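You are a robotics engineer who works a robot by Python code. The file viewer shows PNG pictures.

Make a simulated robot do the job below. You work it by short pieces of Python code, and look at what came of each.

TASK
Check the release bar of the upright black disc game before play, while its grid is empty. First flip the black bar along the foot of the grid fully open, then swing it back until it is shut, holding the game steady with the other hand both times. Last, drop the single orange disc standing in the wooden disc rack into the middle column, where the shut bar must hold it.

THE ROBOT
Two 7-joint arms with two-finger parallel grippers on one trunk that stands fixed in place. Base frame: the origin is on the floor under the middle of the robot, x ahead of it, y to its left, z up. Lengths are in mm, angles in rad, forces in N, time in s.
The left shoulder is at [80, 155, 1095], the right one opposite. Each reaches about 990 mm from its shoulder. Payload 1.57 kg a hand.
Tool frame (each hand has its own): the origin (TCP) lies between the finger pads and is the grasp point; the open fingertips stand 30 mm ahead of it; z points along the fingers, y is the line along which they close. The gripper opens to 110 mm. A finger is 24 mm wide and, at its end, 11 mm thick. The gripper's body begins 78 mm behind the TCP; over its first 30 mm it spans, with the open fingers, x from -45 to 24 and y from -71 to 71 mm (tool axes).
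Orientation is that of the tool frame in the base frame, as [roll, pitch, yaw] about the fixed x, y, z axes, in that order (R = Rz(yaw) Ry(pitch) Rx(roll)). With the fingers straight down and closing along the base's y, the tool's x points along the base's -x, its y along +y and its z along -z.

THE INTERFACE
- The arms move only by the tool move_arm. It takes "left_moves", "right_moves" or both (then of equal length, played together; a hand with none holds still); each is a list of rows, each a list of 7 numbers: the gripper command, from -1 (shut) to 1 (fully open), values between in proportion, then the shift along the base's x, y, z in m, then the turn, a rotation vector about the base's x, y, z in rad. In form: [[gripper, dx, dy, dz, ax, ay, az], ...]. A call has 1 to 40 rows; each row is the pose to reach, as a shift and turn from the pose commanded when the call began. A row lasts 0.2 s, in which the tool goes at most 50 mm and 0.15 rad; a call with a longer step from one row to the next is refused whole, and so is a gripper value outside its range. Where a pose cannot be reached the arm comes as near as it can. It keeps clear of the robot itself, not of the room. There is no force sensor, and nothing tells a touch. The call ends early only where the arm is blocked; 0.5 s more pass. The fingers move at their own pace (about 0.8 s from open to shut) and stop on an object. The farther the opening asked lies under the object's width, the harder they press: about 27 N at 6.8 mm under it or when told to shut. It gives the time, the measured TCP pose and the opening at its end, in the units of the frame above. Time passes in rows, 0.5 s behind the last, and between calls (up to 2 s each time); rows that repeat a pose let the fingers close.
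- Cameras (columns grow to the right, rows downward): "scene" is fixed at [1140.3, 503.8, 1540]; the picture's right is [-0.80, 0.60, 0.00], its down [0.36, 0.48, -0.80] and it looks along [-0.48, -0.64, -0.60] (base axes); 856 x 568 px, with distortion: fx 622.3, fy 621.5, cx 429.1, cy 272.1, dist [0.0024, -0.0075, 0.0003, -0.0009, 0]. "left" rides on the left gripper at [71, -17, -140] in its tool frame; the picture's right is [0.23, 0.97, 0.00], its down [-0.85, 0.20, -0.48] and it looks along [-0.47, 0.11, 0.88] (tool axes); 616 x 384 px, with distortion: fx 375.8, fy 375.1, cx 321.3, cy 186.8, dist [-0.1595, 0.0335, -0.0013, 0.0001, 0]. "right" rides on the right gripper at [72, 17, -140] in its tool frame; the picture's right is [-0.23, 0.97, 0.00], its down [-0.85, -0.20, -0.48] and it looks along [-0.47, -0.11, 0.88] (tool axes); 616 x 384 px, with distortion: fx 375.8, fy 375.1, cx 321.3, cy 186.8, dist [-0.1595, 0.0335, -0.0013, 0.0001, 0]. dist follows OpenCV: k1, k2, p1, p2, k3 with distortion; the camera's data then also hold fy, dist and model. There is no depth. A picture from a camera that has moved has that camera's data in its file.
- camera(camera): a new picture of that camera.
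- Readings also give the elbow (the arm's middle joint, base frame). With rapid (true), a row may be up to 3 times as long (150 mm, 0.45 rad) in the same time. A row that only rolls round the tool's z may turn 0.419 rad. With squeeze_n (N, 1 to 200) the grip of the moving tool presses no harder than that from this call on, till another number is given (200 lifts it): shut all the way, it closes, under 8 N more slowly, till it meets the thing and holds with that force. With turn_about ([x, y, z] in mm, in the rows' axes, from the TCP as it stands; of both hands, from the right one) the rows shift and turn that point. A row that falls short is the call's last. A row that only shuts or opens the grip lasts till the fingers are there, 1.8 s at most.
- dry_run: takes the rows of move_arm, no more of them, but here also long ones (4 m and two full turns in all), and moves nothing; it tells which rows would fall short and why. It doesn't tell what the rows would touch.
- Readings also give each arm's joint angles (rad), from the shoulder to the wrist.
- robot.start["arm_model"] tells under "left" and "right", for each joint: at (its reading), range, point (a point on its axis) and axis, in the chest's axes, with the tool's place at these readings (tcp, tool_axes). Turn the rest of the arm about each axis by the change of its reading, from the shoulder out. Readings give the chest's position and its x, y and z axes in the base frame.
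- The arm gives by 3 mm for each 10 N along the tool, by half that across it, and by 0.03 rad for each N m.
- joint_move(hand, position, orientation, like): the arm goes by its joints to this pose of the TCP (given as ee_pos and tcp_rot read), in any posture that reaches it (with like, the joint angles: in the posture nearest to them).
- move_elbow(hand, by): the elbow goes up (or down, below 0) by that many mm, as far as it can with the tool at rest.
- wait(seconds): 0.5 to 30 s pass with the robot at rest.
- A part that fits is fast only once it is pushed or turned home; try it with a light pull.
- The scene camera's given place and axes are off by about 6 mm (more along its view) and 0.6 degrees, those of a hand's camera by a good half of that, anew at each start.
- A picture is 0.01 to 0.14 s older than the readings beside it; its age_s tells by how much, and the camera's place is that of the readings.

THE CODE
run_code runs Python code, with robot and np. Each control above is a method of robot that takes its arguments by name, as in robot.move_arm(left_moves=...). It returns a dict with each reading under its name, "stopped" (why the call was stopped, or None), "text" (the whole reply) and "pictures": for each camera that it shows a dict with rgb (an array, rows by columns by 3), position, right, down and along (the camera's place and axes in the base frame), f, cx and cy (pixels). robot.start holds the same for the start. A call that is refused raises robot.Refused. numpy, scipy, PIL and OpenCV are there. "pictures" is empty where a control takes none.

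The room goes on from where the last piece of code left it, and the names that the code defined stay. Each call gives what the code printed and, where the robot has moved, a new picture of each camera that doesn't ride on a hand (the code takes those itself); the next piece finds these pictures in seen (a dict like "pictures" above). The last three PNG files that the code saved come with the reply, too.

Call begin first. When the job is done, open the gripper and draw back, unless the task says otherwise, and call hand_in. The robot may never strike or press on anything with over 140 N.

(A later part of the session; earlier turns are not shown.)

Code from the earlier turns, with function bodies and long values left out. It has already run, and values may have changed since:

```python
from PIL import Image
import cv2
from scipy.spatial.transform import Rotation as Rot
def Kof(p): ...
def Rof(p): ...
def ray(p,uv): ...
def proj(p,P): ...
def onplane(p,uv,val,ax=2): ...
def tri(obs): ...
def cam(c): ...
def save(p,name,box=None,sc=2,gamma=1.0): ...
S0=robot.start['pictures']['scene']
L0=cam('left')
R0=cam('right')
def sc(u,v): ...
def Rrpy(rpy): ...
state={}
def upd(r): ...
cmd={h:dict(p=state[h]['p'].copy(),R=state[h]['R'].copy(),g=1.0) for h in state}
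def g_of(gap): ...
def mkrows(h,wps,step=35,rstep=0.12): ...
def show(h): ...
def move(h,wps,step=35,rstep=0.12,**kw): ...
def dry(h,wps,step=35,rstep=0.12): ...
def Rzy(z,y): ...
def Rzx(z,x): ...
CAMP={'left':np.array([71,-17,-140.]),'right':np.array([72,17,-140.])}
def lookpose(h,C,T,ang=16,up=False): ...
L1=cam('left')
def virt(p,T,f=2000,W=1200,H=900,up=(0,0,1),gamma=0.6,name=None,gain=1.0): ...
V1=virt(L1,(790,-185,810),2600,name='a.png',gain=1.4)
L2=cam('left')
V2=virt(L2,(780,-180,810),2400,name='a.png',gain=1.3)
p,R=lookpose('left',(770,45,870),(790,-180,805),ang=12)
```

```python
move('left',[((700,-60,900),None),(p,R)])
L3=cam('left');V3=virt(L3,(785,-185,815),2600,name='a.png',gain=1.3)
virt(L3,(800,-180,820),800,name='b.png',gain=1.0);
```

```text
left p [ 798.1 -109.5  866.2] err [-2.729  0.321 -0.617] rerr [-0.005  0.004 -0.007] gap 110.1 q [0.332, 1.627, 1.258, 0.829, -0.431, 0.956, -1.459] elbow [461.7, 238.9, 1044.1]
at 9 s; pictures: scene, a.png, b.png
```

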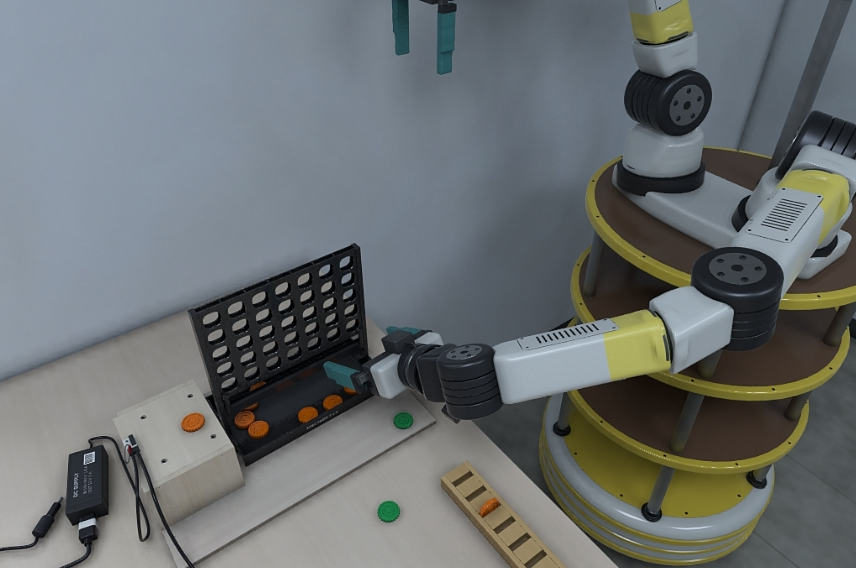

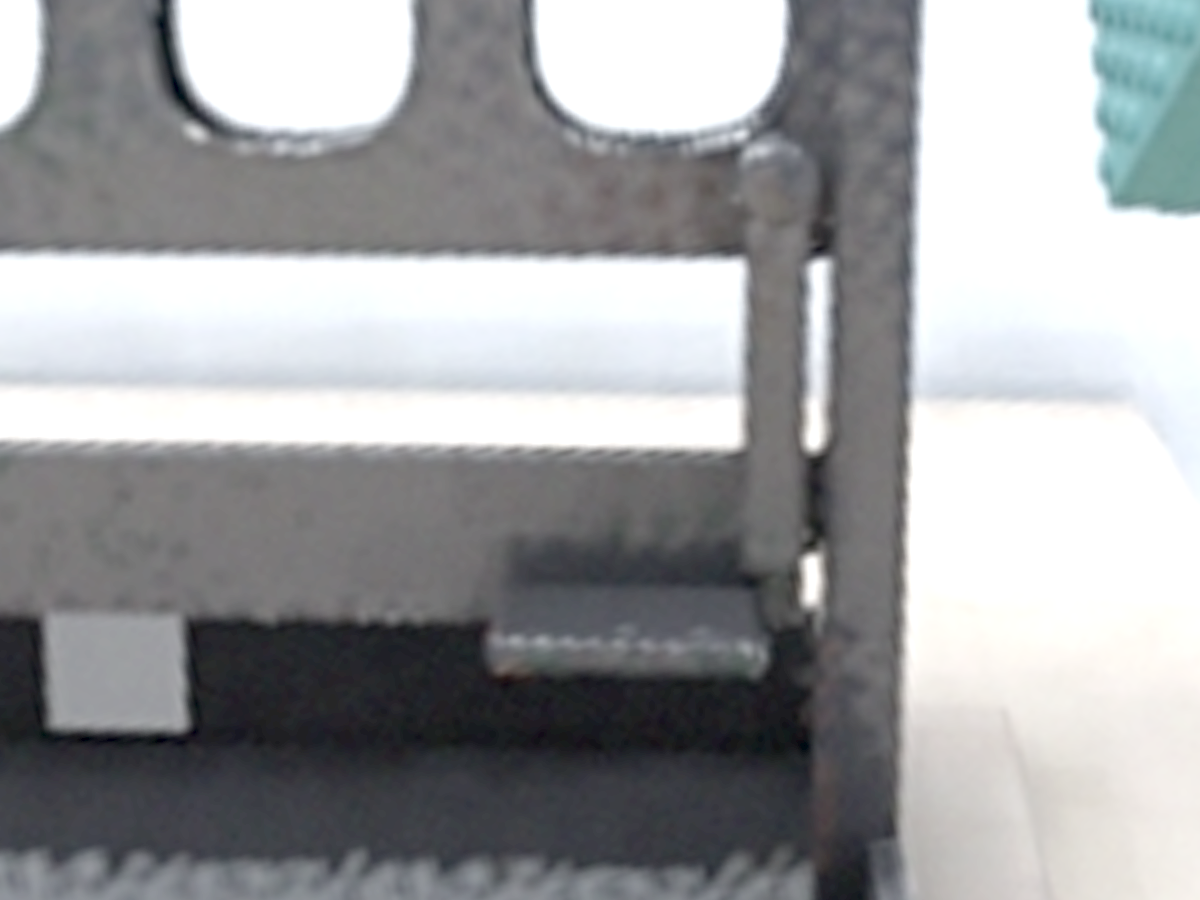

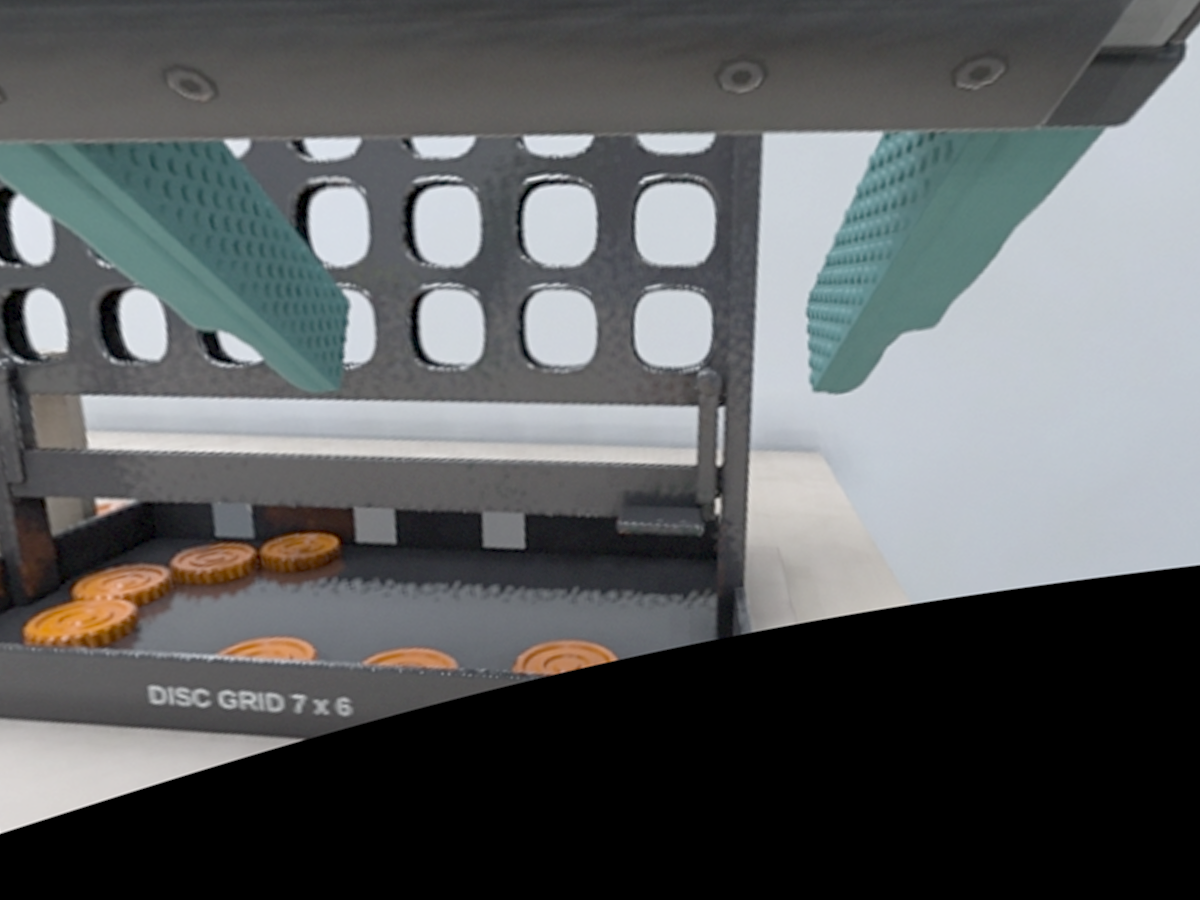

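```python
print('tab near front',tri([(V1,(714,597)),(V2,(587,570)),(V3,(765,650))]))
print('tab far front',tri([(V1,(525,565)),(V2,(503,525)),(V3,(489,640))]))
print('tab near root',tri([(V1,(745,512)),(V2,(728,548)),(V3,(757,590))]))
print('tab near front bottom',tri([(V2,(587,590)),(V3,(765,680))]))
print('arm top',tri([(V1,(765,215)),(V2,(728,165)),(V3,(765,148))]))
print('knuckle centre', onplane(V3,(778,185),-192,1), onplane(V3,(778,140),-194,1), onplane(V3,(778,228),-192,1))
print('arm bottom', onplane(V3,(775,572),-191,1),'bar bottom',onplane(V3,(450,622),-193,1),'bar top',onplane(V3,(450,449),-193,1),'grid bottom',onplane(V3,(450,253),-195,1))
print('post', onplane(V3,(833,350),-193.5,1), onplane(V3,(912,350),-193.5,1))
print('post back in V2',onplane(V2,(928,400),759,0),onplane(V2,(805,400),759,0))
print('table corner',onplane(R0,(248,160),740),onplane(R0,(281,256),740),onplane(R0,(600,86),740), onplane(S0,(610,560),740), onplane(S0,(0,382),740))
p,R=lookpose('right',(590,-350,930),(790,-205,810),ang=14)
print(p,R)
dry('right',[((620,-330,1100),R),(p,R)])
```

```text
tab near front (array([ 771.144, -174.192,  799.611]), [1.7, 0.5, 1.6])
tab far front (array([ 795.095, -174.633,  799.348]), [1.1, 0.4, 1.0])
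tab near root (array([ 771.771, -191.143,  799.871]), [1.5, 0.4, 1.3])
tab near front bottom (array([ 769.57 , -173.444,  797.237]), [0.2, 0.2])
arm top (array([ 771.48 , -191.094,  841.969]), [1.3, 0.8, 1.1])
knuckle centre [ 769.113 -192.     838.604] [ 769.181 -194.     842.504] [ 769.051 -192.     834.63 ]
arm bottom [ 768.819 -191.     801.993] bar bottom [ 800.107 -193.     795.773] bar top [ 799.878 -193.     812.971] grid bottom [ 799.885 -195.     831.496]
post [ 763.738 -193.5    822.965] [ 756.39  -193.5    823.066]
post back in V2 [ 759.    -208.461  816.718] [ 759.    -193.391  817.869]
table corner [ 688.672 -539.791  740.   ] [ 916.921 -543.23   740.   ] [686.725 115.401 740.   ] [688.425 302.165 740.   ] [1283.802 -545.16   740.   ]
[ 724.32  -273.616  895.409] [[-0.519 -0.587  0.621]
 [-0.377  0.81   0.45 ]
 [-0.767  0.    -0.642]]
every row is in reach
at 9 s; pictures: scene
```

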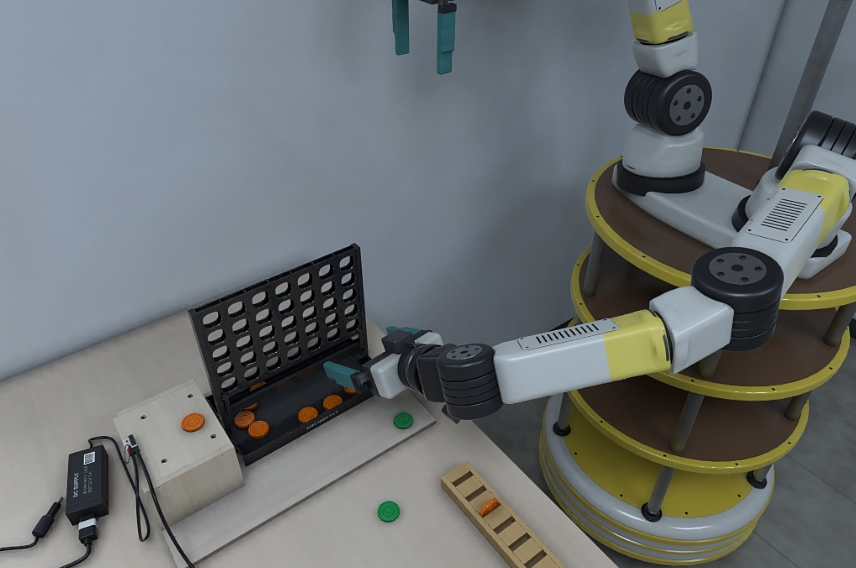

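```python
move('left',[((760,-20,930),None)])
move('right',[((620,-330,1100),R),(p,R)])
R1=cam('right');W1=virt(R1,(790,-200,815),2400,name='a.png',gain=1.3)
virt(R1,(830,-200,820),800,name='b.png',gain=1.0);
```

```text
left p [757.7 -19.9 929.3] err [-2.3  0.1 -0.7] rerr [-0.004  0.003 -0.004] gap 110.1 q [0.593, 1.459, 1.258, 1.178, -0.403, 0.922, -1.393] elbow [423.9, 344.6, 1094.5]
right p [ 724.4 -273.7  895.2] err [ 0.08  -0.084 -0.209] rerr [0.002 0.002 0.001] gap 109.9 q [0.679, 0.805, 0.333, 1.724, 1.192, 0.44, -2.246] elbow [329.9, -374.1, 1307.9]
at 15 s; pictures: scene, a.png, b.png
```

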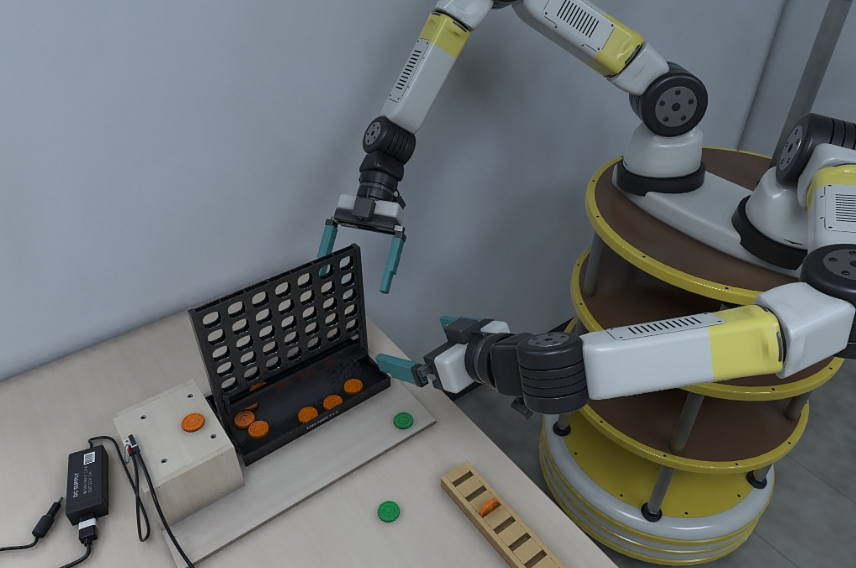

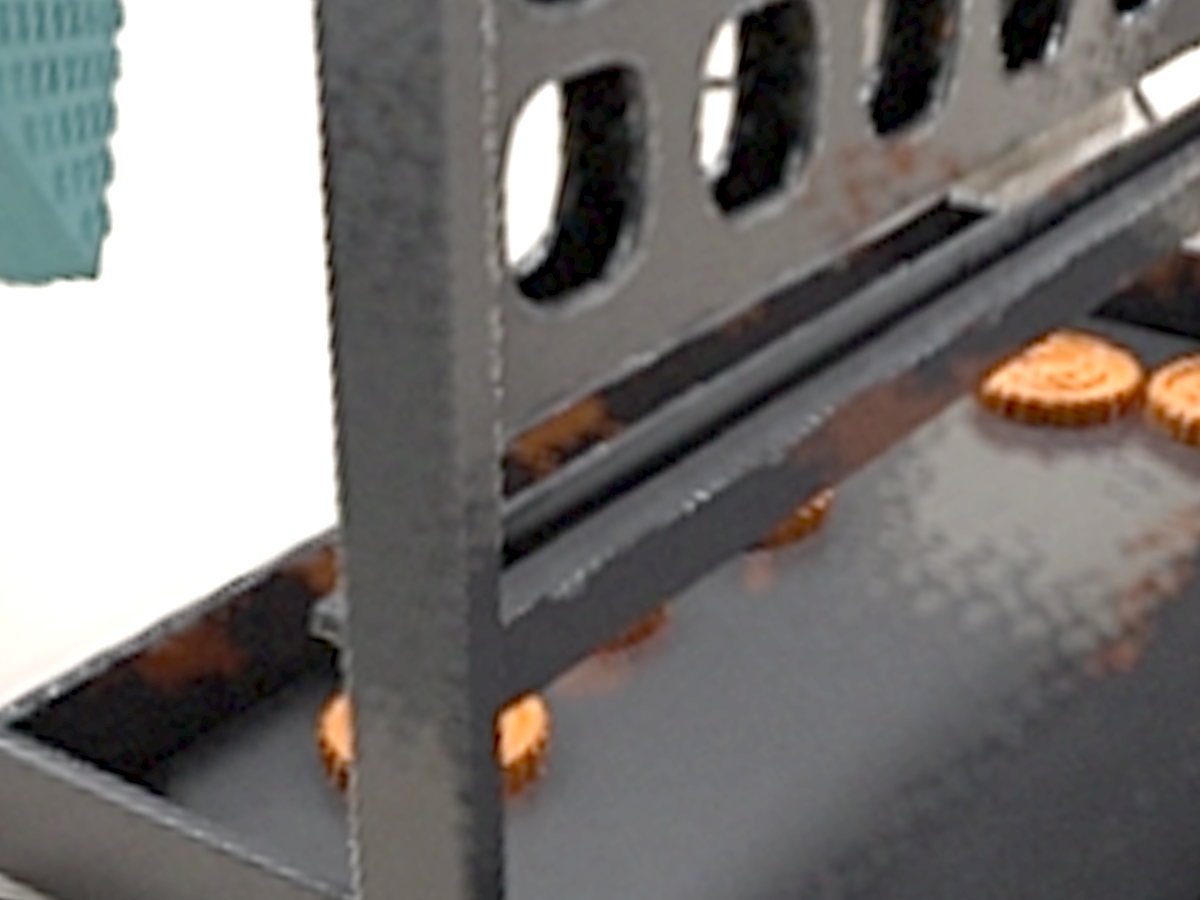

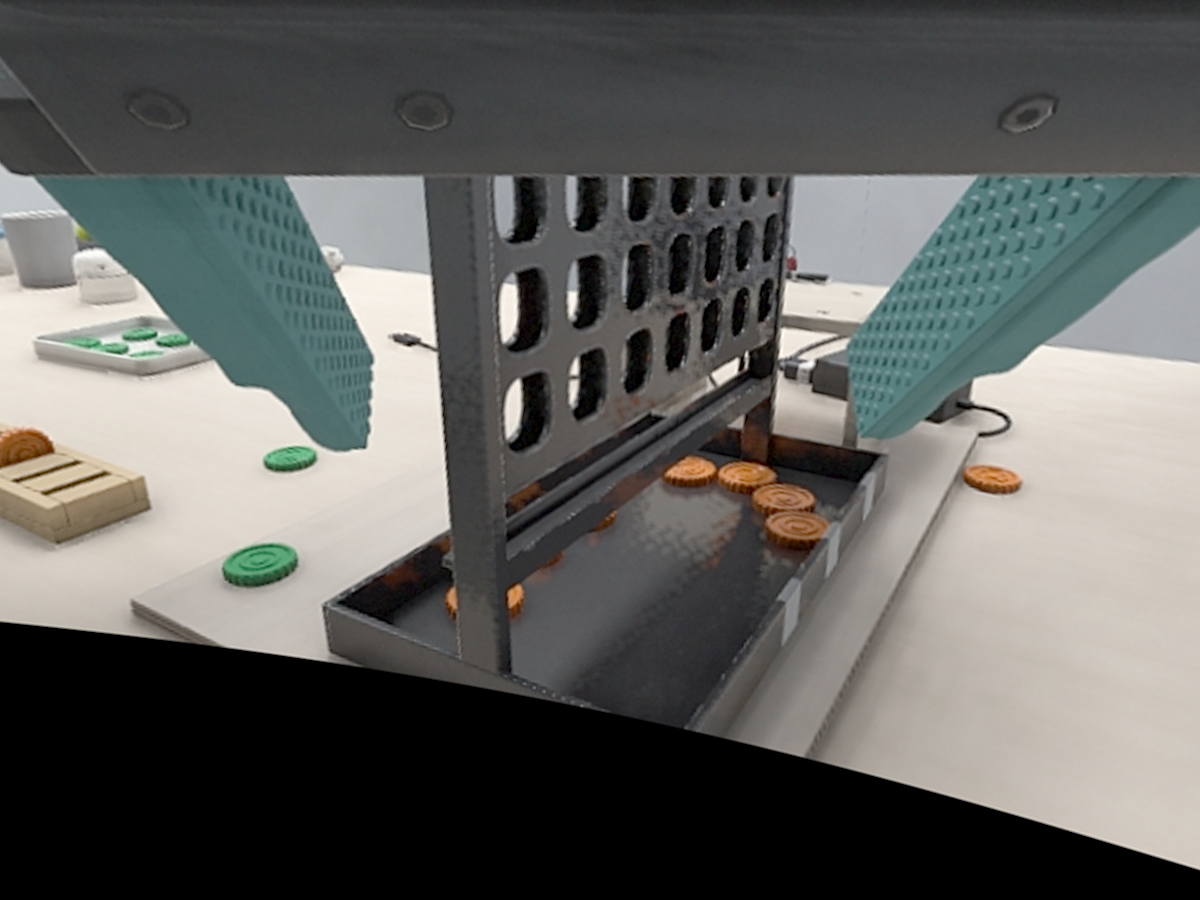

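```python
def Rt(tilt,yaw=0):
    a=np.radians(tilt); return Rot.from_euler('z',yaw,degrees=True).as_matrix()@Rzy((np.cos(a),0,-np.sin(a)),(0,1,0))
move('right',[((660,-300,1000),None),((680,-260,1090),Rt(65))])
views=[]
def snap(h):
    r=robot.camera(camera=h);upd(r);p=r['pictures'][h];p['hand']=h;p['tp']=state[h]['p'].copy();p['tR']=state[h]['R'].copy();views.append(p);return p
ims=[]
for C,T in [((700,130,1020),(830,0,750)),((640,20,1000),(830,20,750)),((650,140,960),(790,110,750))]:
    p,R=lookpose('left',C,T,ang=12);print(p)
    move('left',[(p,R)]);ims.append(snap('left')['rgb'])
Image.fromarray(np.vstack(ims)).save('a.png')
```

```text
right p [ 680.  -258.5 1091.2] err [0.  1.5 1.2] rerr [-0.001  0.001  0.003] gap 109.9 q [-0.241, 0.382, -0.492, 1.693, 0.185, 0.653, -0.339] elbow [258.7, -188.1, 1444.4]
[795.974  58.068 917.312]
left p [793.9  55.7 918.5] err [-2.074 -2.368  1.188] rerr [-0.008 -0.004 -0.002] gap 110.1 q [0.251, 0.998, 0.592, 1.246, -0.557, 0.756, -0.415] elbow [423.6, 248.9, 1265.9]
[763.91  37.   903.63]
left p [762.9  35.8 904.4] err [-1.01 -1.2   0.77] rerr [-0.002  0.    -0.002] gap 110.1 q [-0.192, 0.836, 0.024, 1.532, -0.621, 0.431, 0.691] elbow [390.2, 134.5, 1336.6]
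[769.714 131.733 857.383]
left p [768.2 130.3 857.8] err [-1.514 -1.433  0.417] rerr [ 0.001 -0.005  0.   ] gap 110.1 q [0.147, 0.901, 0.237, 1.508, -0.625, 0.419, 0.257] elbow [409.3, 228.7, 1297.4]
at 24 s; pictures: scene, a.png
```

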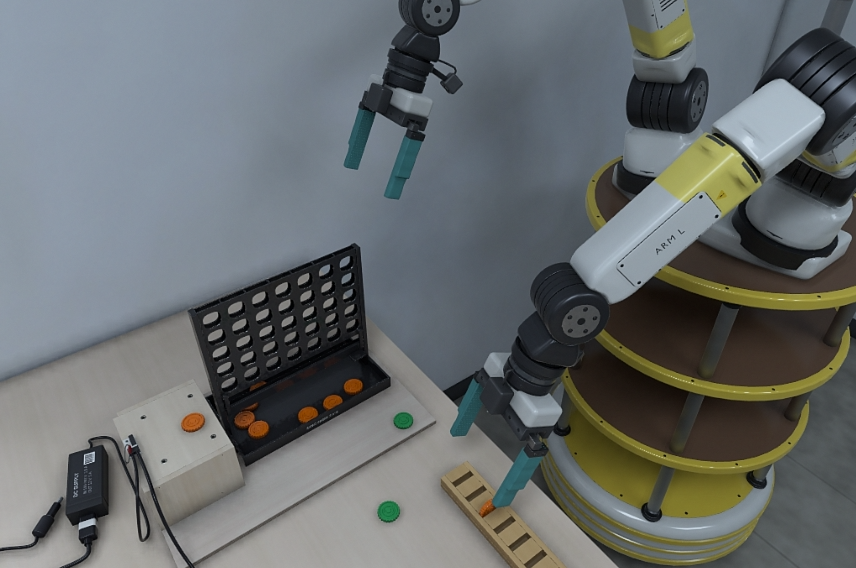

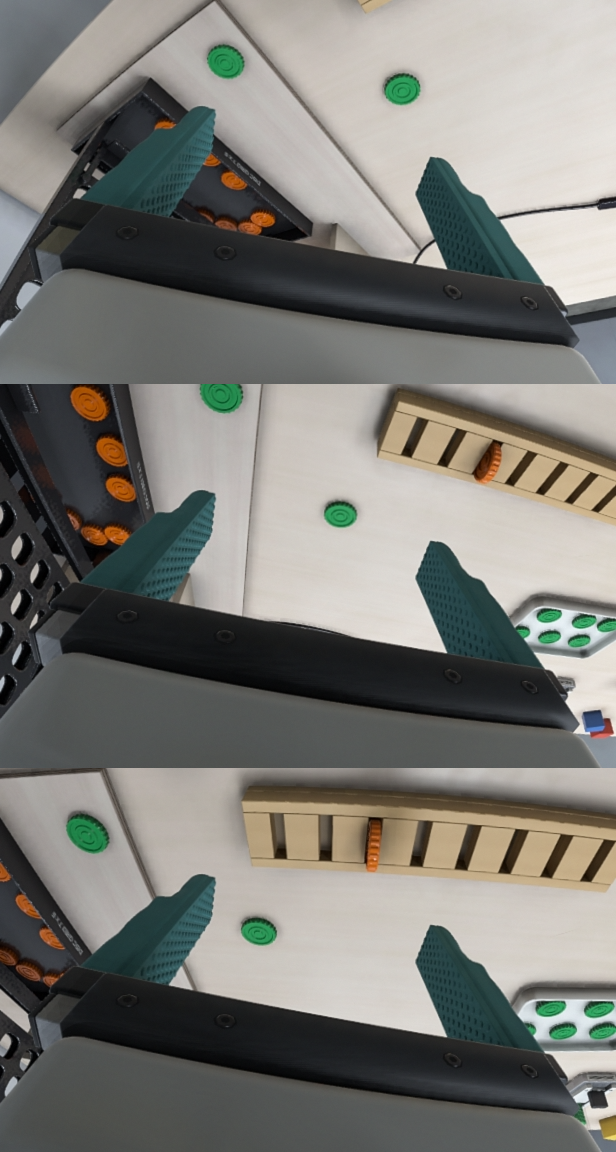

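```python
ims=[]
for C,T in [((800,170,950),(820,-40,750)),((600,-60,900),(830,-20,750))]:
    p,R=lookpose('left',C,T,ang=12);print(p)
    move('left',[(p+[0,0,40],R),(p,R)]);ims.append(snap('left')['rgb'])
Image.fromarray(np.vstack(ims)).save('a.png')
for v in views:
    print(v['tR'].T@(v['position']-v['tp']), (Rof(v)@v['tR']).ravel())
def blobs(p,col):
    hsv=cv2.cvtColor(p['rgb'],cv2.COLOR_RGB2HSV).astype(int)
    if col=='g': m=(hsv[...,0]>55)&(hsv[...,0]<80)&(hsv[...,1]>110)&(hsv[...,2]>35)
    else: m=(hsv[...,0]>4)&(hsv[...,0]<17)&(hsv[...,1]>150)&(hsv[...,2]>55)
    n,lab,st,ce=cv2.connectedComponentsWithStats(m.astype(np.uint8))
    out=[]
    for i in range(1,n):
        if st[i,4]<25: continue
        x,y,w,h=st[i,:4]
        if x==0 or y==0 or x+w>=m.shape[1]: continue
        pts=np.argwhere(lab==i)[:,::-1].astype(np.int32);hull=cv2.convexHull(pts);M=cv2.moments(hull)
        if M['m00']>0: out.append((M['m10']/M['m00'],M['m01']/M['m00'],st[i,4]))
    return np.array(out)
LV=[L0,L1,L2,L3]+views
print(tri([(views[0],blobs(views[0],'g')[0][:2]),(views[2],blobs(views[2],'g')[0][:2])]))
for i,v in enumerate(LV): print(i,blobs(v,'g')[:4].round(1).tolist(),blobs(v,'o').round(1).tolist())
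```

```text
[829.992  34.388 874.901]
left p [829.4  35.  875.7] err [-0.592  0.612  0.799] rerr [-0.002  0.003  0.001] gap 110.1 q [0.237, 1.44, 0.965, 0.55, -0.538, 1.258, -1.377] elbow [467.1, 220.2, 1113.4]
[744.312 -17.647 851.934]
left p [742.2 -17.6 852.2] err [-2.112  0.047  0.266] rerr [ 0.002 -0.004 -0.   ] gap 110.1 q [-0.869, 1.108, -0.707, 1.761, 0.372, -0.15, 0.401] elbow [335.7, -82.1, 1285.0]
[  72.019  -16.43  -138.136] [ 0.228  0.974 -0.002 -0.856  0.2   -0.476 -0.463  0.11   0.879]
[  71.041  -15.638 -140.395] [ 0.227  0.974 -0.002 -0.855  0.199 -0.479 -0.466  0.111  0.878]
[  72.197  -16.035 -139.33 ] [ 0.227  0.974  0.001 -0.854  0.2   -0.48  -0.468  0.108  0.877]
[  69.981  -16.354 -139.596] [ 0.226  0.974  0.001 -0.855  0.199 -0.478 -0.466  0.107  0.878]
[  70.59   -16.619 -140.387] [ 0.225  0.974  0.    -0.855  0.198 -0.479 -0.467  0.108  0.878]
(array([785.479, -51.382, 747.267]), [1.9, 1.9])
0 [[202.6, 166.8, 29.0], [247.9, 215.6, 123.0]] [[297.8, 184.9, 61.0]]
1 [] [[308.2, 24.8, 906.0], [355.8, 46.6, 669.0], [392.1, 71.1, 616.0], [414.7, 120.5, 1065.0], [494.6, 208.5, 73.0]]
2 [[514.0, 28.6, 1106.0]] [[357.9, 36.5, 575.0], [383.7, 65.1, 594.0], [324.9, 64.0, 267.0], [334.4, 81.8, 215.0], [375.3, 90.9, 421.0], [389.7, 169.4, 50.0]]
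3 [] [[427.6, 23.5, 205.0], [487.9, 44.8, 239.0], [537.9, 86.4, 1444.0], [466.5, 88.4, 359.0]]
4 [[225.4, 61.3, 907.0], [402.0, 89.0, 820.0]] [[164.3, 123.7, 127.0], [212.0, 161.1, 129.0], [232.4, 180.4, 325.0], [249.3, 221.6, 686.0]]
5 [[340.0, 130.1, 613.0], [548.5, 231.1, 240.0], [583.8, 237.1, 227.0], [522.5, 247.5, 107.0]] [[89.3, 18.9, 1030.0], [111.2, 67.1, 710.0], [488.6, 80.0, 576.0], [523.8, 80.6, 75.0], [557.6, 87.5, 42.0], [120.2, 104.6, 592.0], [74.4, 133.8, 66.0], [105.3, 150.3, 755.0]]
6 [[87.1, 65.4, 1154.0], [258.5, 163.3, 691.0], [550.1, 239.8, 341.0], [598.5, 240.7, 348.0]] [[373.1, 77.3, 606.0], [555.9, 84.1, 29.0], [25.8, 137.6, 250.0], [49.8, 169.5, 222.0], [29.4, 203.2, 198.0], [51.3, 210.1, 110.0]]
7 [[250.5, 73.3, 965.0]] [[262.8, 155.7, 269.0], [306.8, 164.6, 115.0], [347.4, 175.2, 137.0], [384.2, 206.5, 926.0]]
8 [[276.8, 25.4, 1488.0], [372.4, 127.6, 461.0], [531.6, 216.4, 49.0], [505.6, 220.3, 27.0]] [[129.1, 50.6, 734.0], [135.2, 79.0, 497.0], [101.7, 101.8, 958.0], [29.0, 106.6, 103.0], [539.8, 139.9, 669.0]]
at 31 s; pictures: scene, a.png
```

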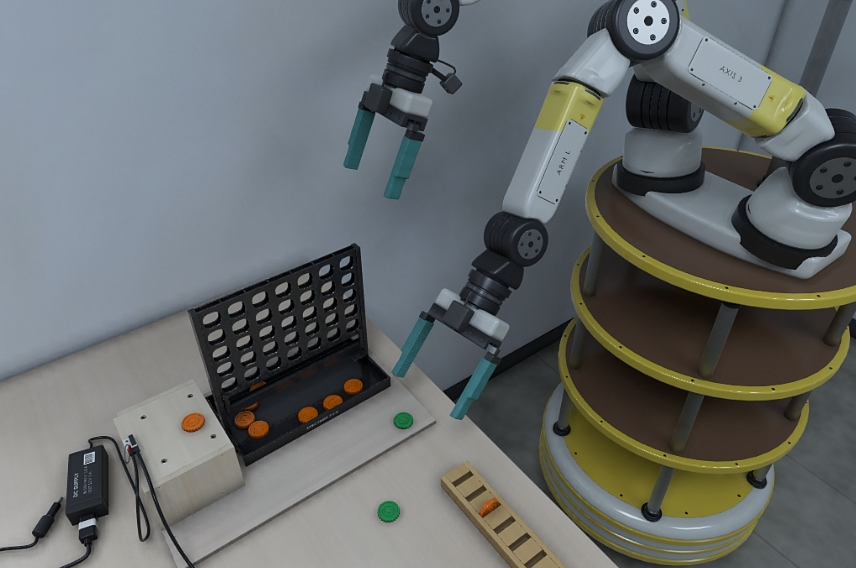

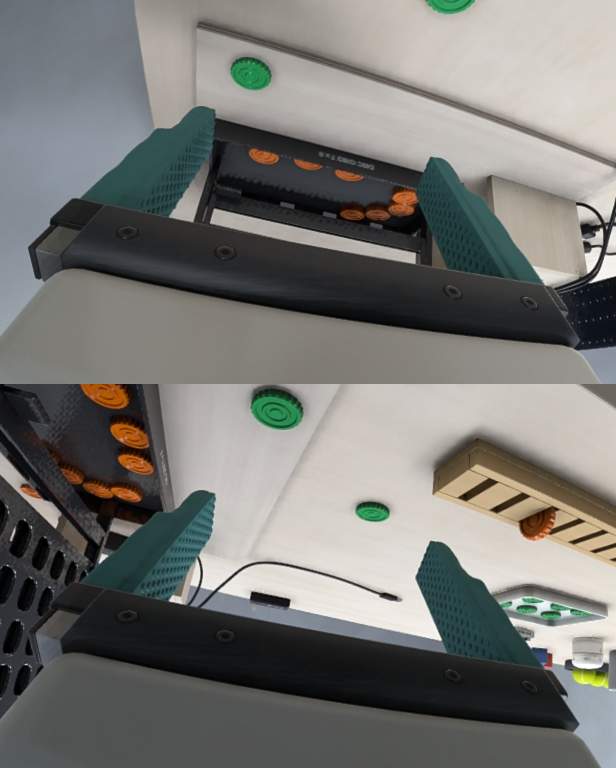

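```python
from scipy.optimize import least_squares
def v2o(v,p,uv):
    o,d=ray(v,uv);return proj(p,o+d*300)[0]
obs={'G1':[(0,(247.9,215.6)),(4,(402,89)),(5,(340,130.1)),(6,(258.5,163.3)),(8,(372.4,127.6))],
'G2':[(2,(514,28.6)),(4,(225.4,61.3)),(6,(87.1,65.4)),(7,(250.5,73.3)),(8,(276.8,25.4))],
'O1':[(1,(308.2,24.8)),(5,(89.3,18.9))],
'O3':[(1,(392.6,70.5)),(5,(120.2,104.6)),(8,(135.2,79.0))],
't1':[(1,v2o(V1,L1,(714,597))),(2,v2o(V2,L2,(587,570))),(3,v2o(V3,L3,(765,650)))],
't2':[(1,v2o(V1,L1,(525,565))),(2,v2o(V2,L2,(503,525))),(3,v2o(V3,L3,(489,640)))],
't3':[(1,v2o(V1,L1,(745,512))),(2,v2o(V2,L2,(728,548))),(3,v2o(V3,L3,(757,590)))],
'k':[(1,v2o(V1,L1,(765,215))),(2,v2o(V2,L2,(728,165))),(3,v2o(V3,L3,(765,148)))]}
def corr(p,e):
    q=dict(p);R=Rof(p);q['position']=np.array(p['position'])+R.T@e[:3];R2=Rot.from_rotvec(e[3:]).as_matrix()@R
    q['right'],q['down'],q['along']=R2;return q
names=list(obs);X0=np.array([tri([(LV[i],uv) for i,uv in obs[n]])[0] for n in names])
def res(x):
    e=x[:6];X=x[6:].reshape(-1,3);cs=[corr(v,e) for v in LV];r=[]
    for n,P in zip(names,X):
        for i,uv in obs[n]: r+=list((proj(cs[i],P)[0]-uv)/0.7)
    return np.array(r+list(e[:3]/3)+list(e[3:]/0.006))
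x0=np.r_[np.zeros(6),X0.ravel()];print(np.std(res(x0)))
s=least_squares(res,x0,x_scale='jac');print(np.std(s.fun),s.x[:3],s.x[3:6]*1000)
cov=np.linalg.inv(s.jac.T@s.jac);print(np.sqrt(np.diag(cov))[:12])
for n,P,Q in zip(names,s.x[6:].reshape(-1,3),X0): print(n,P,Q)
EL=s.x[:6].copy();print(s.fun.round(1))
```

```text
2.7790909853517483
0.8336966839502468 [ 2.639 -1.616 -8.742] [-0.524  3.564  1.47 ]
[0.835 1.528 0.654 0.002 0.002 0.002 0.841 0.725 1.654 0.494 0.431 1.396]
G1 [885.14   65.998 740.808] [885.067  64.863 744.512]
G2 [779.64  -49.653 749.817] [782.989 -50.032 753.175]
O1 [ 808.896 -158.236  752.95 ] [ 803.422 -145.128  771.72 ]
O3 [ 900.446 -149.655  753.186] [ 895.793 -144.47   761.015]
t1 [ 769.845 -173.149  795.083] [ 771.144 -174.192  799.611]
t2 [ 794.794 -173.805  794.835] [ 795.095 -174.633  799.348]
t3 [ 770.514 -190.728  795.418] [ 771.771 -191.143  799.871]
k [ 770.343 -190.576  838.838] [ 771.48  -191.094  841.969]
[ 1.3  0.6 -0.1  1.2 -0.8 -1.3  0.   0.2  1.   0.  -0.2 -0.2 -1.1  1.  -0.4  0.8 -0.  -2.   0.3  0.3 -0.1  0.3  0.2 -0.1  0.4  0.7 -0.3 -1.   0.5
  0.1 -1.5 -1.3 -0.1  0.4  1.3  0.4 -0.7  0.8  0.3  0.4  0.2 -0.8 -1.5  0.   0.5  0.2  0.9 -0.2 -0.2 -1.1 -0.7  1.2  0.8 -0.4  0.9 -0.5 -2.9 -0.1
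  0.6  0.2]
at 31 s; pictures: none, as the robot has not moved
```

```python
def toolcam(h,p,e=np.zeros(6)):
    q=dict(p);sg=1 if h=='left' else -1
    q['position']=CAMP[h].copy();q['right']=np.array([sg*0.2266,0.974,0.0]);q['down']=np.array([-0.855,sg*0.199,-0.479]);q['along']=np.array([-0.4665,sg*0.1085,0.878])
    return corr(q,e)
def overlay(p,lines,box,sc,gamma=0.7):
    a=(255*(p['rgb']/255.)**gamma).astype(np.uint8)
    im=np.array(Image.fromarray(a).crop(box).resize((int((box[2]-box[0])*sc),int((box[3]-box[1])*sc)),Image.BICUBIC))
    for c,P,col in lines:
        uv=(proj(c,P)-np.array(box[:2])+.5)*sc-.5
        cv2.polylines(im,[np.round(uv*16).astype(np.int32)],False,col,1,cv2.LINE_AA,4)
    return im
def fingerlines(gap):
    out=[]
    for sg in(-1,1):
        y=sg*gap/2
        out.append(np.array([[12,y,-78],[12,y,-40],[12,y,0],[12,y,30],[-12,y,30],[-12,y,0],[-12,y,-40],[-12,y,-78]],float))
        out.append(np.array([[12,y,30],[12,y+sg*11,30],[12,y+sg*11,10]],float))
    return out
v=views[2]
ls=[(toolcam('left',v),P,(255,0,0)) for P in fingerlines(110)]+[(toolcam('left',v,EL),P,(0,0,255)) for P in fingerlines(110)]
Image.fromarray(overlay(v,ls,(60,80,580,320),3)).save('a.png')
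ls=[(toolcam('right',R0),P,(255,0,0)) for P in fingerlines(110)]
Image.fromarray(overlay(R0,ls,(60,80,580,320),3)).save('b.png')
```

```text
at 31 s; pictures: a.png, b.png
```

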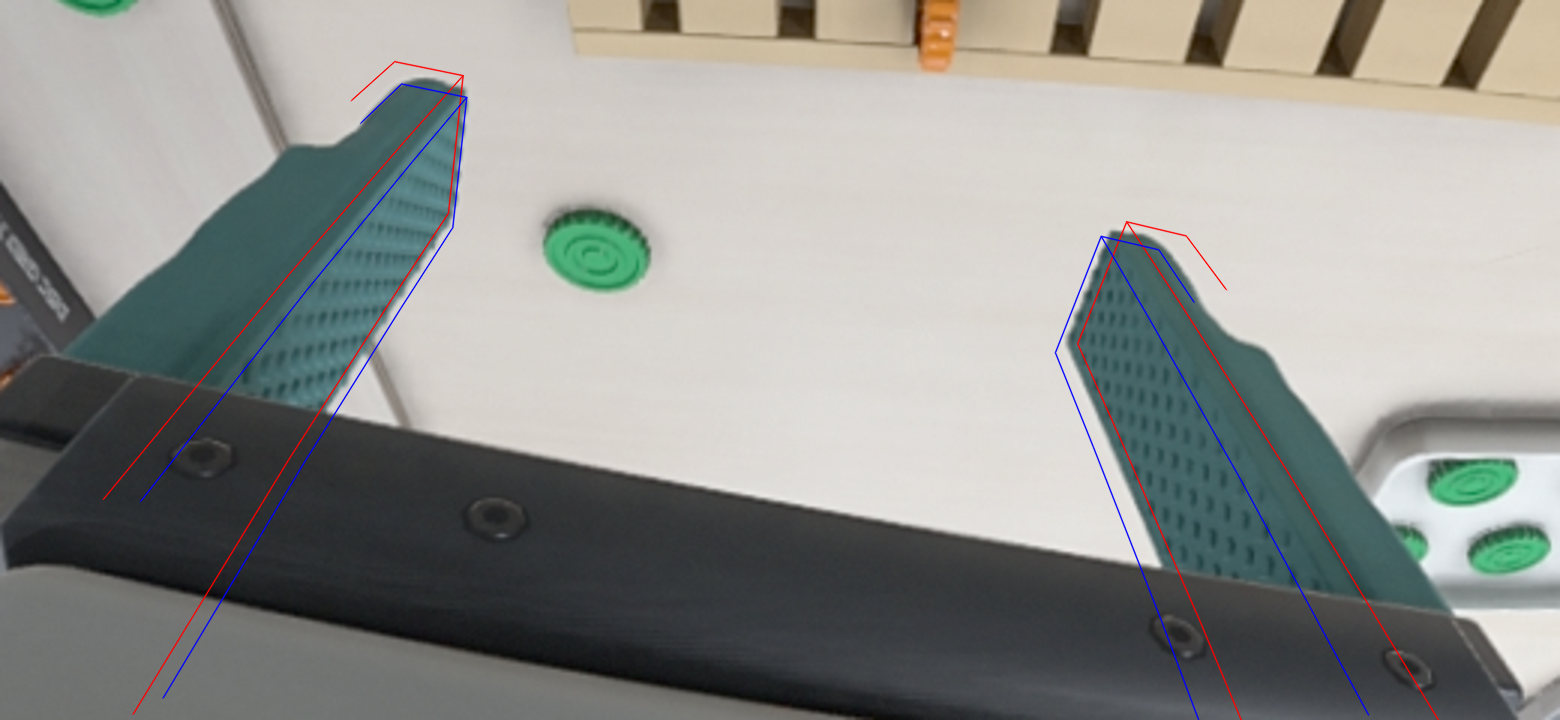

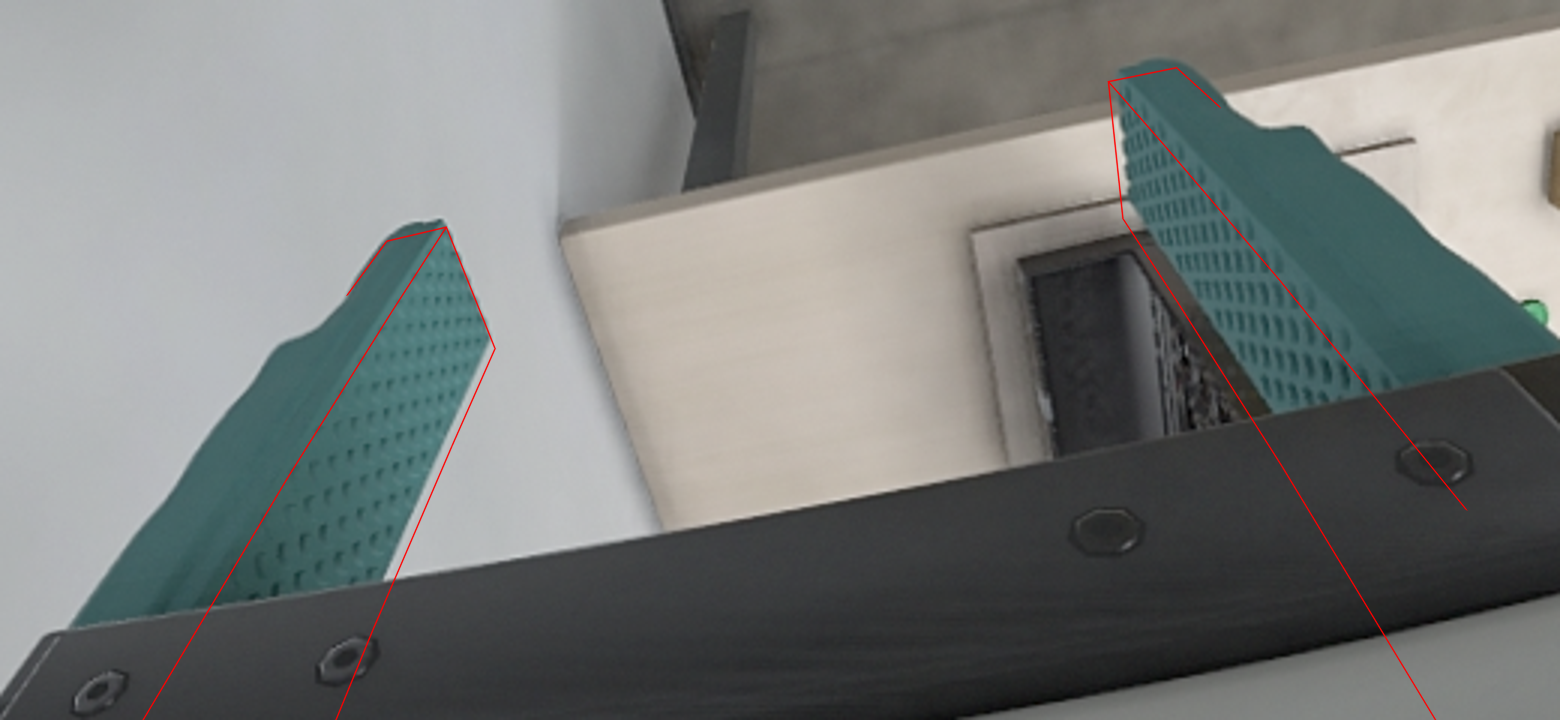

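```python
def cv_(v,p): # corrected virtual cam
    q=corr(p,EL);M=Rof(q).T@Rof(p);w=dict(v);w['position']=q['position']
    for k in('right','down','along'): w[k]=M@v[k]
    return w
V1c,V2c,V3c=cv_(V1,L1),cv_(V2,L2),cv_(V3,L3)
print('tab bottom',tri([(V2c,(587,590)),(V3c,(765,680))]))
print('post foot',tri([(V1c,(850,690)),(V2c,(803,815)),(V3c,(895,842))]))
print('knuckle', onplane(V3c,(778,185),-191,1), onplane(V3c,(778,140),-193,1), onplane(V3c,(778,228),-191,1))
print('post',onplane(V2c,(928,400),756,0),onplane(V2c,(805,400),756,0),onplane(V3c,(833,350),-193,1), onplane(V3c,(912,350),-193,1))
print('post from right',onplane(W1,(335,400),756,0),onplane(W1,(455,400),756,0))
AM=robot.start['arm_model'];CH=np.array(robot.start['chest position']);CA=np.array(robot.start['chest axes']).T
def fk(h,q):
    m=AM[h];T=np.eye(4);pts=[]
    for i in range(7):
        a=np.array(m['axis'][i]);a/=np.linalg.norm(a);pt=np.array(m['point'][i]);Ri=Rot.from_rotvec(a*(q[i]-m['at'][i])).as_matrix()
        pts.append(CH+CA@(T[:3,:3]@pt+T[:3,3]))
        Ti=np.eye(4);Ti[:3,:3]=Ri;Ti[:3,3]=pt-Ri@pt;T=T@Ti
    return CH+CA@(T[:3,:3]@np.array(m['tcp'])+T[:3,3]),CA@T[:3,:3]@np.array(m['tool_axes']).T,pts
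def ik(h,p,R,q0,w=0.02):
    lo,hi=np.array(AM[h]['range']).T
    def f(q):
        a,b,_=fk(h,q);return np.r_[(a-p)/100,Rot.from_matrix(b@R.T).as_rotvec()*3,w*(q-q0)]
    s=least_squares(f,np.clip(q0,lo+1e-3,hi-1e-3),bounds=(lo,hi));return s.x,np.linalg.norm(s.fun[:6])
print(fk('left',state['left']['q'])[0],state['left']['p'])
def Rx(d): return Rot.from_euler('x',d,degrees=True).as_matrix()
a=np.radians(5);RB=Rzx((np.cos(a),0,-np.sin(a)),(0,1,0))
HG=np.array([0,-193.5,835.]);PB=np.array([760,-174.,796.])
def barpose(th): return HG+Rx(th)@(PB-HG),Rx(th)@RB
rng=np.random.default_rng(0)
for h in('left','right'):
  for k in range(8):
    lo,hi=np.array(AM[h]['range']).T;q,e=ik(h,*barpose(0),rng.uniform(lo,hi)*0.7)
    if e>0.01: continue
    el=fk(h,q)[2][3];q2=q
    for th in range(10,121,10): q2,e2=ik(h,*barpose(th),q2)
    print(h,q.round(2),el.round(),'->',q2.round(2),round(e2,3))
```

```text
tab bottom (array([ 769.24 , -172.782,  792.558]), [0.3, 0.3])
post foot (array([ 755.929, -192.067,  768.381]), [1.0, 0.5, 0.7])
knuckle [ 768.748 -191.     835.532] [ 768.816 -193.     839.572] [ 768.678 -191.     831.426]
post [ 756.    -207.47   813.293] [ 756.    -192.017  814.463] [ 763.153 -193.     819.289] [ 755.543 -193.     819.398]
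post from right [ 756.    -191.096  830.967] [ 756.    -207.459  835.307]
[738.6   -15.213 854.969] [742.2 -17.6 852.2]
left [-0.24  1.55  0.46  1.41 -2.86  1.43  0.91] [ 457.   42. 1086.] -> [-0.65  1.38 -0.07  1.46 -2.41  1.36 -0.83] 0.0
left [-0.89  1.55 -0.45  1.41 -2.25  1.02  1.55] [ 340. -139. 1117.] -> [-1.18  1.66 -0.87  1.46 -1.9   0.79 -0.41] 0.0
left [-0.28  1.53  0.41  1.41 -2.82  1.42  0.96] [ 453.   30. 1094.] -> [-0.69  1.39 -0.12  1.46 -2.38  1.33 -0.8 ] 0.0
left [-0.35  1.51  0.31  1.41 -2.74  1.39  1.04] [ 446.   10. 1106.] -> [-0.75  1.4  -0.21  1.46 -2.32  1.28 -0.75] 0.0
left [-0.44  1.49  0.19  1.41  0.49 -1.35 -2.01] [ 434.  -16. 1118.] -> [-1.39  2.06 -1.39  1.54  1.23 -0.28 -3.  ] 0.195
left [-0.23  1.56  0.48  1.41  0.27 -1.44 -2.24] [ 458.   45. 1083.] -> [-1.39  2.06 -1.39  1.54  1.23 -0.28 -3.  ] 0.195
right [ 0.87  1.63  0.86  1.81 -0.52 -1.13  0.54] [ 355. -421. 1003.] -> [ 1.15  2.06  1.35  1.89 -0.62 -0.73  2.03] 0.0
right [ 0.5   1.35  0.41  1.81 -0.33 -1.35  1.03] [ 430. -333. 1116.] -> [ 1.01  1.7   1.06  1.89 -0.66 -0.99  2.48] 0.0
right [ 0.65  1.44  0.59  1.81 -0.41 -1.28  0.85] [ 405. -376. 1080.] -> [ 1.1   1.91  1.23  1.89 -0.66 -0.83  2.23] 0.0
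right [ 0.49  1.35  0.4   1.81 -0.32 -1.35  1.05] [ 432. -330. 1119.] -> [ 1.    1.69  1.05  1.89 -0.66 -1.    2.5 ] 0.0
right [ 0.43  1.33  0.33  1.81  2.85  1.37 -2.04] [ 438. -314. 1128.] -> [ 0.96  1.62  0.99  1.89  2.5   1.05 -0.57] 0.0
right [ 1.12  2.06  1.25  1.81 -0.59 -0.83 -0.02] [ 262. -410.  856.] -> [ 1.15  2.06  1.35  1.89 -0.62 -0.73  2.03] 0.0
at 31 s; pictures: none, as the robot has not moved
```

```python
wp=[((620,-260,980),Rt(40),g_of(30)),((640,-200,860),Rx(-45)@Rt(15)),((680,-174,805),RB)]
print((Rx(-45)@Rt(15)).round(2),RB.round(2))
```

```text
[[-0.26  0.    0.97]
 [-0.68  0.71 -0.18]
 [-0.68 -0.71 -0.18]] [[ 0.    0.09  1.  ]
 [ 1.   -0.    0.  ]
 [ 0.    1.   -0.09]]
at 31 s; pictures: none, as the robot has not moved
```

```python
move('left',[((740,60,960),Rt(55))])
wp=[((620,-260,980),Rt(40),g_of(40)),((630,-200,870),Rx(45)@Rt(15)),((680,-174,805),RB)]
r=dry('right',wp)
if 'every row' in r['text']:
    move('right',wp)
    R2=snap('right')
    W2=virt(R2,(780,-180,800),1500,name='a.png',gain=1.2)
```

```text
left p [738.6  59.1 960.9] err [-1.4 -0.9  0.9] rerr [ 0.007 -0.    -0.004] gap 110.1 q [-0.534, 0.702, -0.457, 1.777, 0.068, 0.138, 0.14] elbow [330.3, 70.7, 1389.5]
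every row is in reach
STOPPED stopped in row 12 (right hand): the arm was blocked; the commanded pose is now the measured one time: 36.3
left_ee_pos: [739.1, 58.5, 960.8]
left_tcp_rot: [3.135, 0.613, 3.136]
left_finger_gap: 110.1
left_joint angles: [-0.536, 0.703, -0.457, 1.775, 0.068, 0.138, 0.141]
left_elbow: [329.8, 71.6, 1385.9]
right_ee_pos: [626.9, -214.2, 902.8]
right_tcp_rot: [2.111, 0.877, 2.186]
right_finger_gap: 40.0
right_joint angles: [1.084, 1.033, 0.824, 2.372, -0.316, -0.937, -0.271]
right_elbow: [268.7, -476.0, 1224.0]
right joints allow a turn about the tool's z of: [4.712, -5.236]
chest position: [84.6, -0.1, 1094.6]
chest axes: [[1.0, 0.0002, -0.0035], [-0.0002, 1.0, 0.0], [0.0035, 0.0, 1.0]]
stopped in row 12 (right hand): the arm was blocked; the commanded pose is now the measured one
right p [ 626.9 -214.2  902.8] err [-53.1 -40.2  97.8] rerr [-0.954  0.143  0.369] gap 40.0 q [1.084, 1.033, 0.824, 2.372, -0.316, -0.937, -0.271] elbow [268.7, -476.0, 1224.0]
at 36 s; pictures: scene, a.png
```

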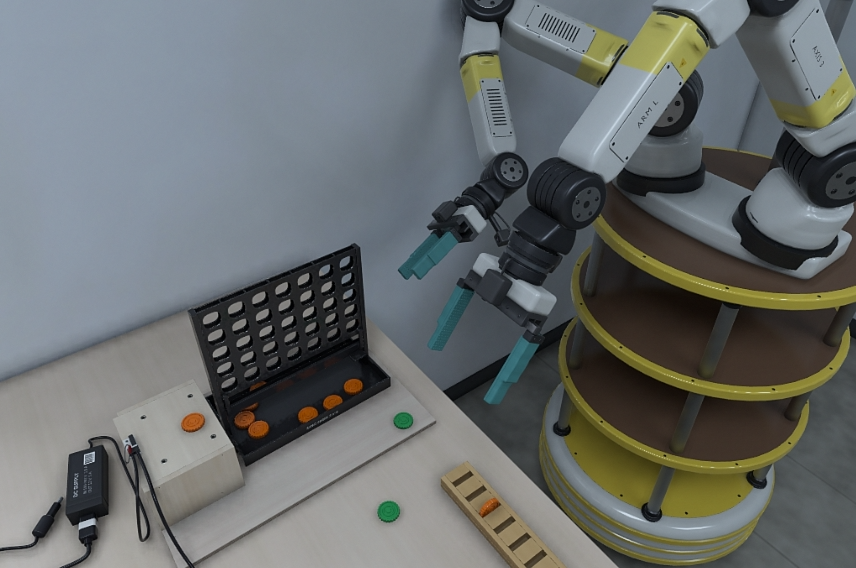

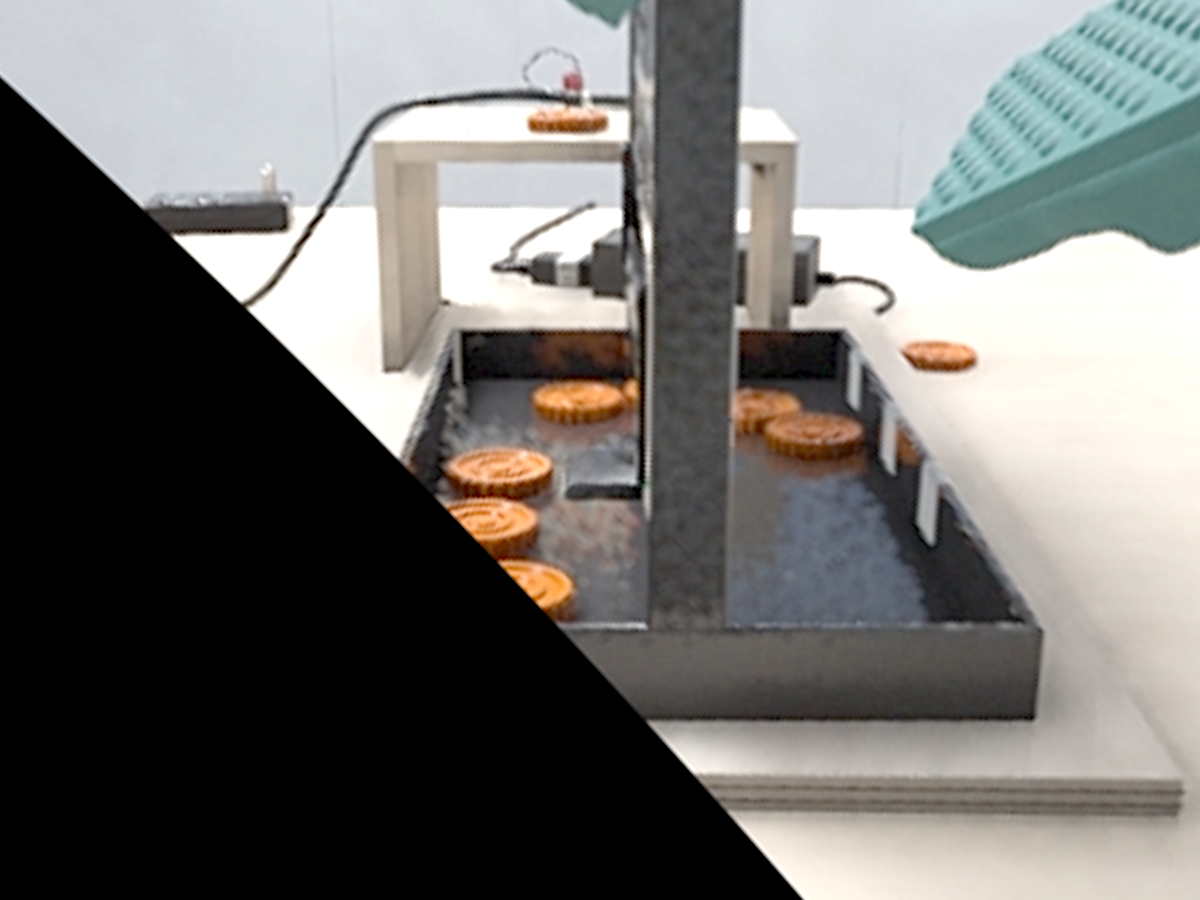

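```python
def resync(h): cmd[h]=dict(p=state[h]['p'].copy(),R=state[h]['R'].copy(),g=cmd[h]['g'])
resync('right')
def move(h,wps,step=35,rstep=0.12,quiet=False,**kw):
    rows,p,R,g=mkrows(h,wps,step,rstep)
    assert len(rows)<=40,len(rows)
    r=robot.move_arm(**{h+'_moves':rows},**kw);upd(r)
    cmd[h]=dict(p=p,R=R,g=g)
    if r['stopped']:
        print('STOPPED',r['stopped']);resync(h);show(h);raise RuntimeError('stopped')
    if not quiet: show(h)
    return r
r=robot.move_elbow(hand='right',by=130);upd(r);print(r['text']);show('right')
```

```text
time: 38.1
left_ee_pos: [738.0, 55.9, 959.3]
left_tcp_rot: [3.136, 0.613, 3.134]
left_finger_gap: 110.1
left_joint angles: [-0.536, 0.705, -0.459, 1.773, 0.068, 0.138, 0.141]
left_elbow: [330.1, 74.9, 1388.0]
right_ee_pos: [627.5, -216.1, 902.8]
right_tcp_rot: [2.115, 0.879, 2.185]
right_finger_gap: 40.0
right_joint angles: [0.332, 0.77, -0.026, 2.37, -0.482, -1.22, 0.468]
right_elbow: [362.4, -294.7, 1332.9]
right hand out of reach, approached as far as the arm can: row 1
chest position: [84.6, -1.0, 1095.5]
chest axes: [[1.0, -0.0001, -0.0035], [0.0001, 1.0, 0.0007], [0.0035, -0.0007, 1.0]]
right p [ 627.5 -216.1  902.8] err [ 0.6 -1.9  0. ] rerr [-0.003  0.001 -0.004] gap 40.0 q [0.332, 0.77, -0.026, 2.37, -0.482, -1.22, 0.468] elbow [362.4, -294.7, 1332.9]
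at 38 s; pictures: scene
```

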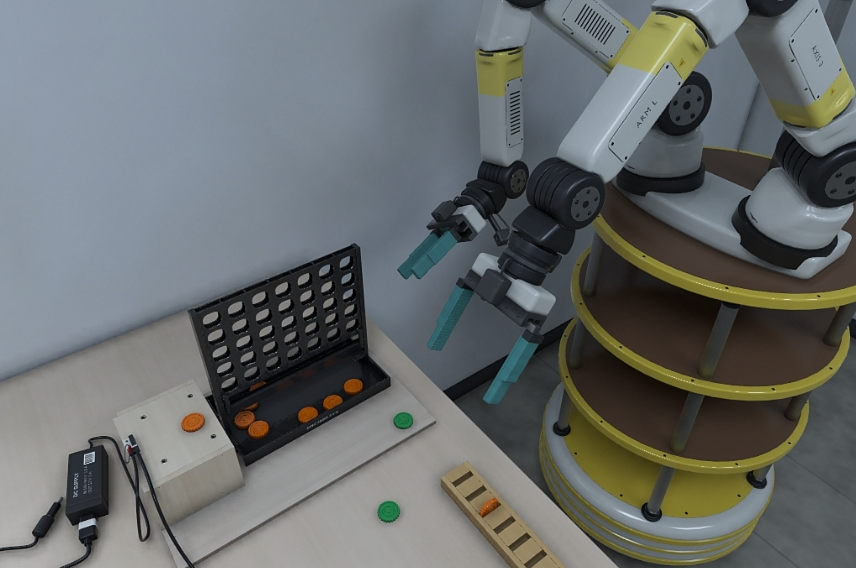

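```python
def gmove(h,p1,R1=None,g=None,step=25,rstep=0.15,ylim=-370,quiet=True):
    p0=cmd[h]['p'].copy();R0=cmd[h]['R'].copy();p1=np.array(p1,float);R1=R0 if R1 is None else R1
    rv=Rot.from_matrix(R1@R0.T).as_rotvec()
    n=max(1,int(np.ceil(np.linalg.norm(p1-p0)/step)),int(np.ceil(np.linalg.norm(rv)/rstep)))
    for i in range(1,n+1):
        move(h,[(p0+(p1-p0)*i/n,Rot.from_rotvec(rv*i/n).as_matrix()@R0,g)],step=15,rstep=0.08,quiet=True)
        print(i,state[h]['p'],state[h]['elbow'])
        if h=='right' and state[h]['elbow'][1]<ylim:
            r=robot.move_elbow(hand='right',by=40);upd(r);print(' elbow raised',state[h]['elbow'])
    show(h)
gmove('right',(695,-174,800),RB)
R3=snap('right')
W3=virt(R3,(780,-180,800),1500,name='a.png',gain=1.2)
```

```text
1 [ 637.7 -209.6  887.8] [378.4, -303.7, 1303.4]
2 [ 647.4 -205.   873.7] [390.7, -311.7, 1282.9]
3 [ 657.2 -200.3  858.7] [401.5, -321.8, 1248.0]
4 [ 666.3 -193.   844.8] [411.8, -326.4, 1216.5]
5 [ 677.  -187.9  829.4] [414.3, -331.1, 1190.2]
6 [ 686.3 -182.9  814.9] [426.1, -338.9, 1162.2]
7 [ 695.  -175.6  799.8] [426.0, -340.5, 1128.7]
right p [ 695.  -175.6  799.8] err [ 0.  -1.6 -0.2] rerr [-0.    -0.    -0.002] gap 40.0 q [0.506, 1.314, 0.344, 2.023, -0.346, -1.532, 1.035] elbow [426.0, -340.5, 1128.7]
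at 44 s; pictures: scene, a.png
```

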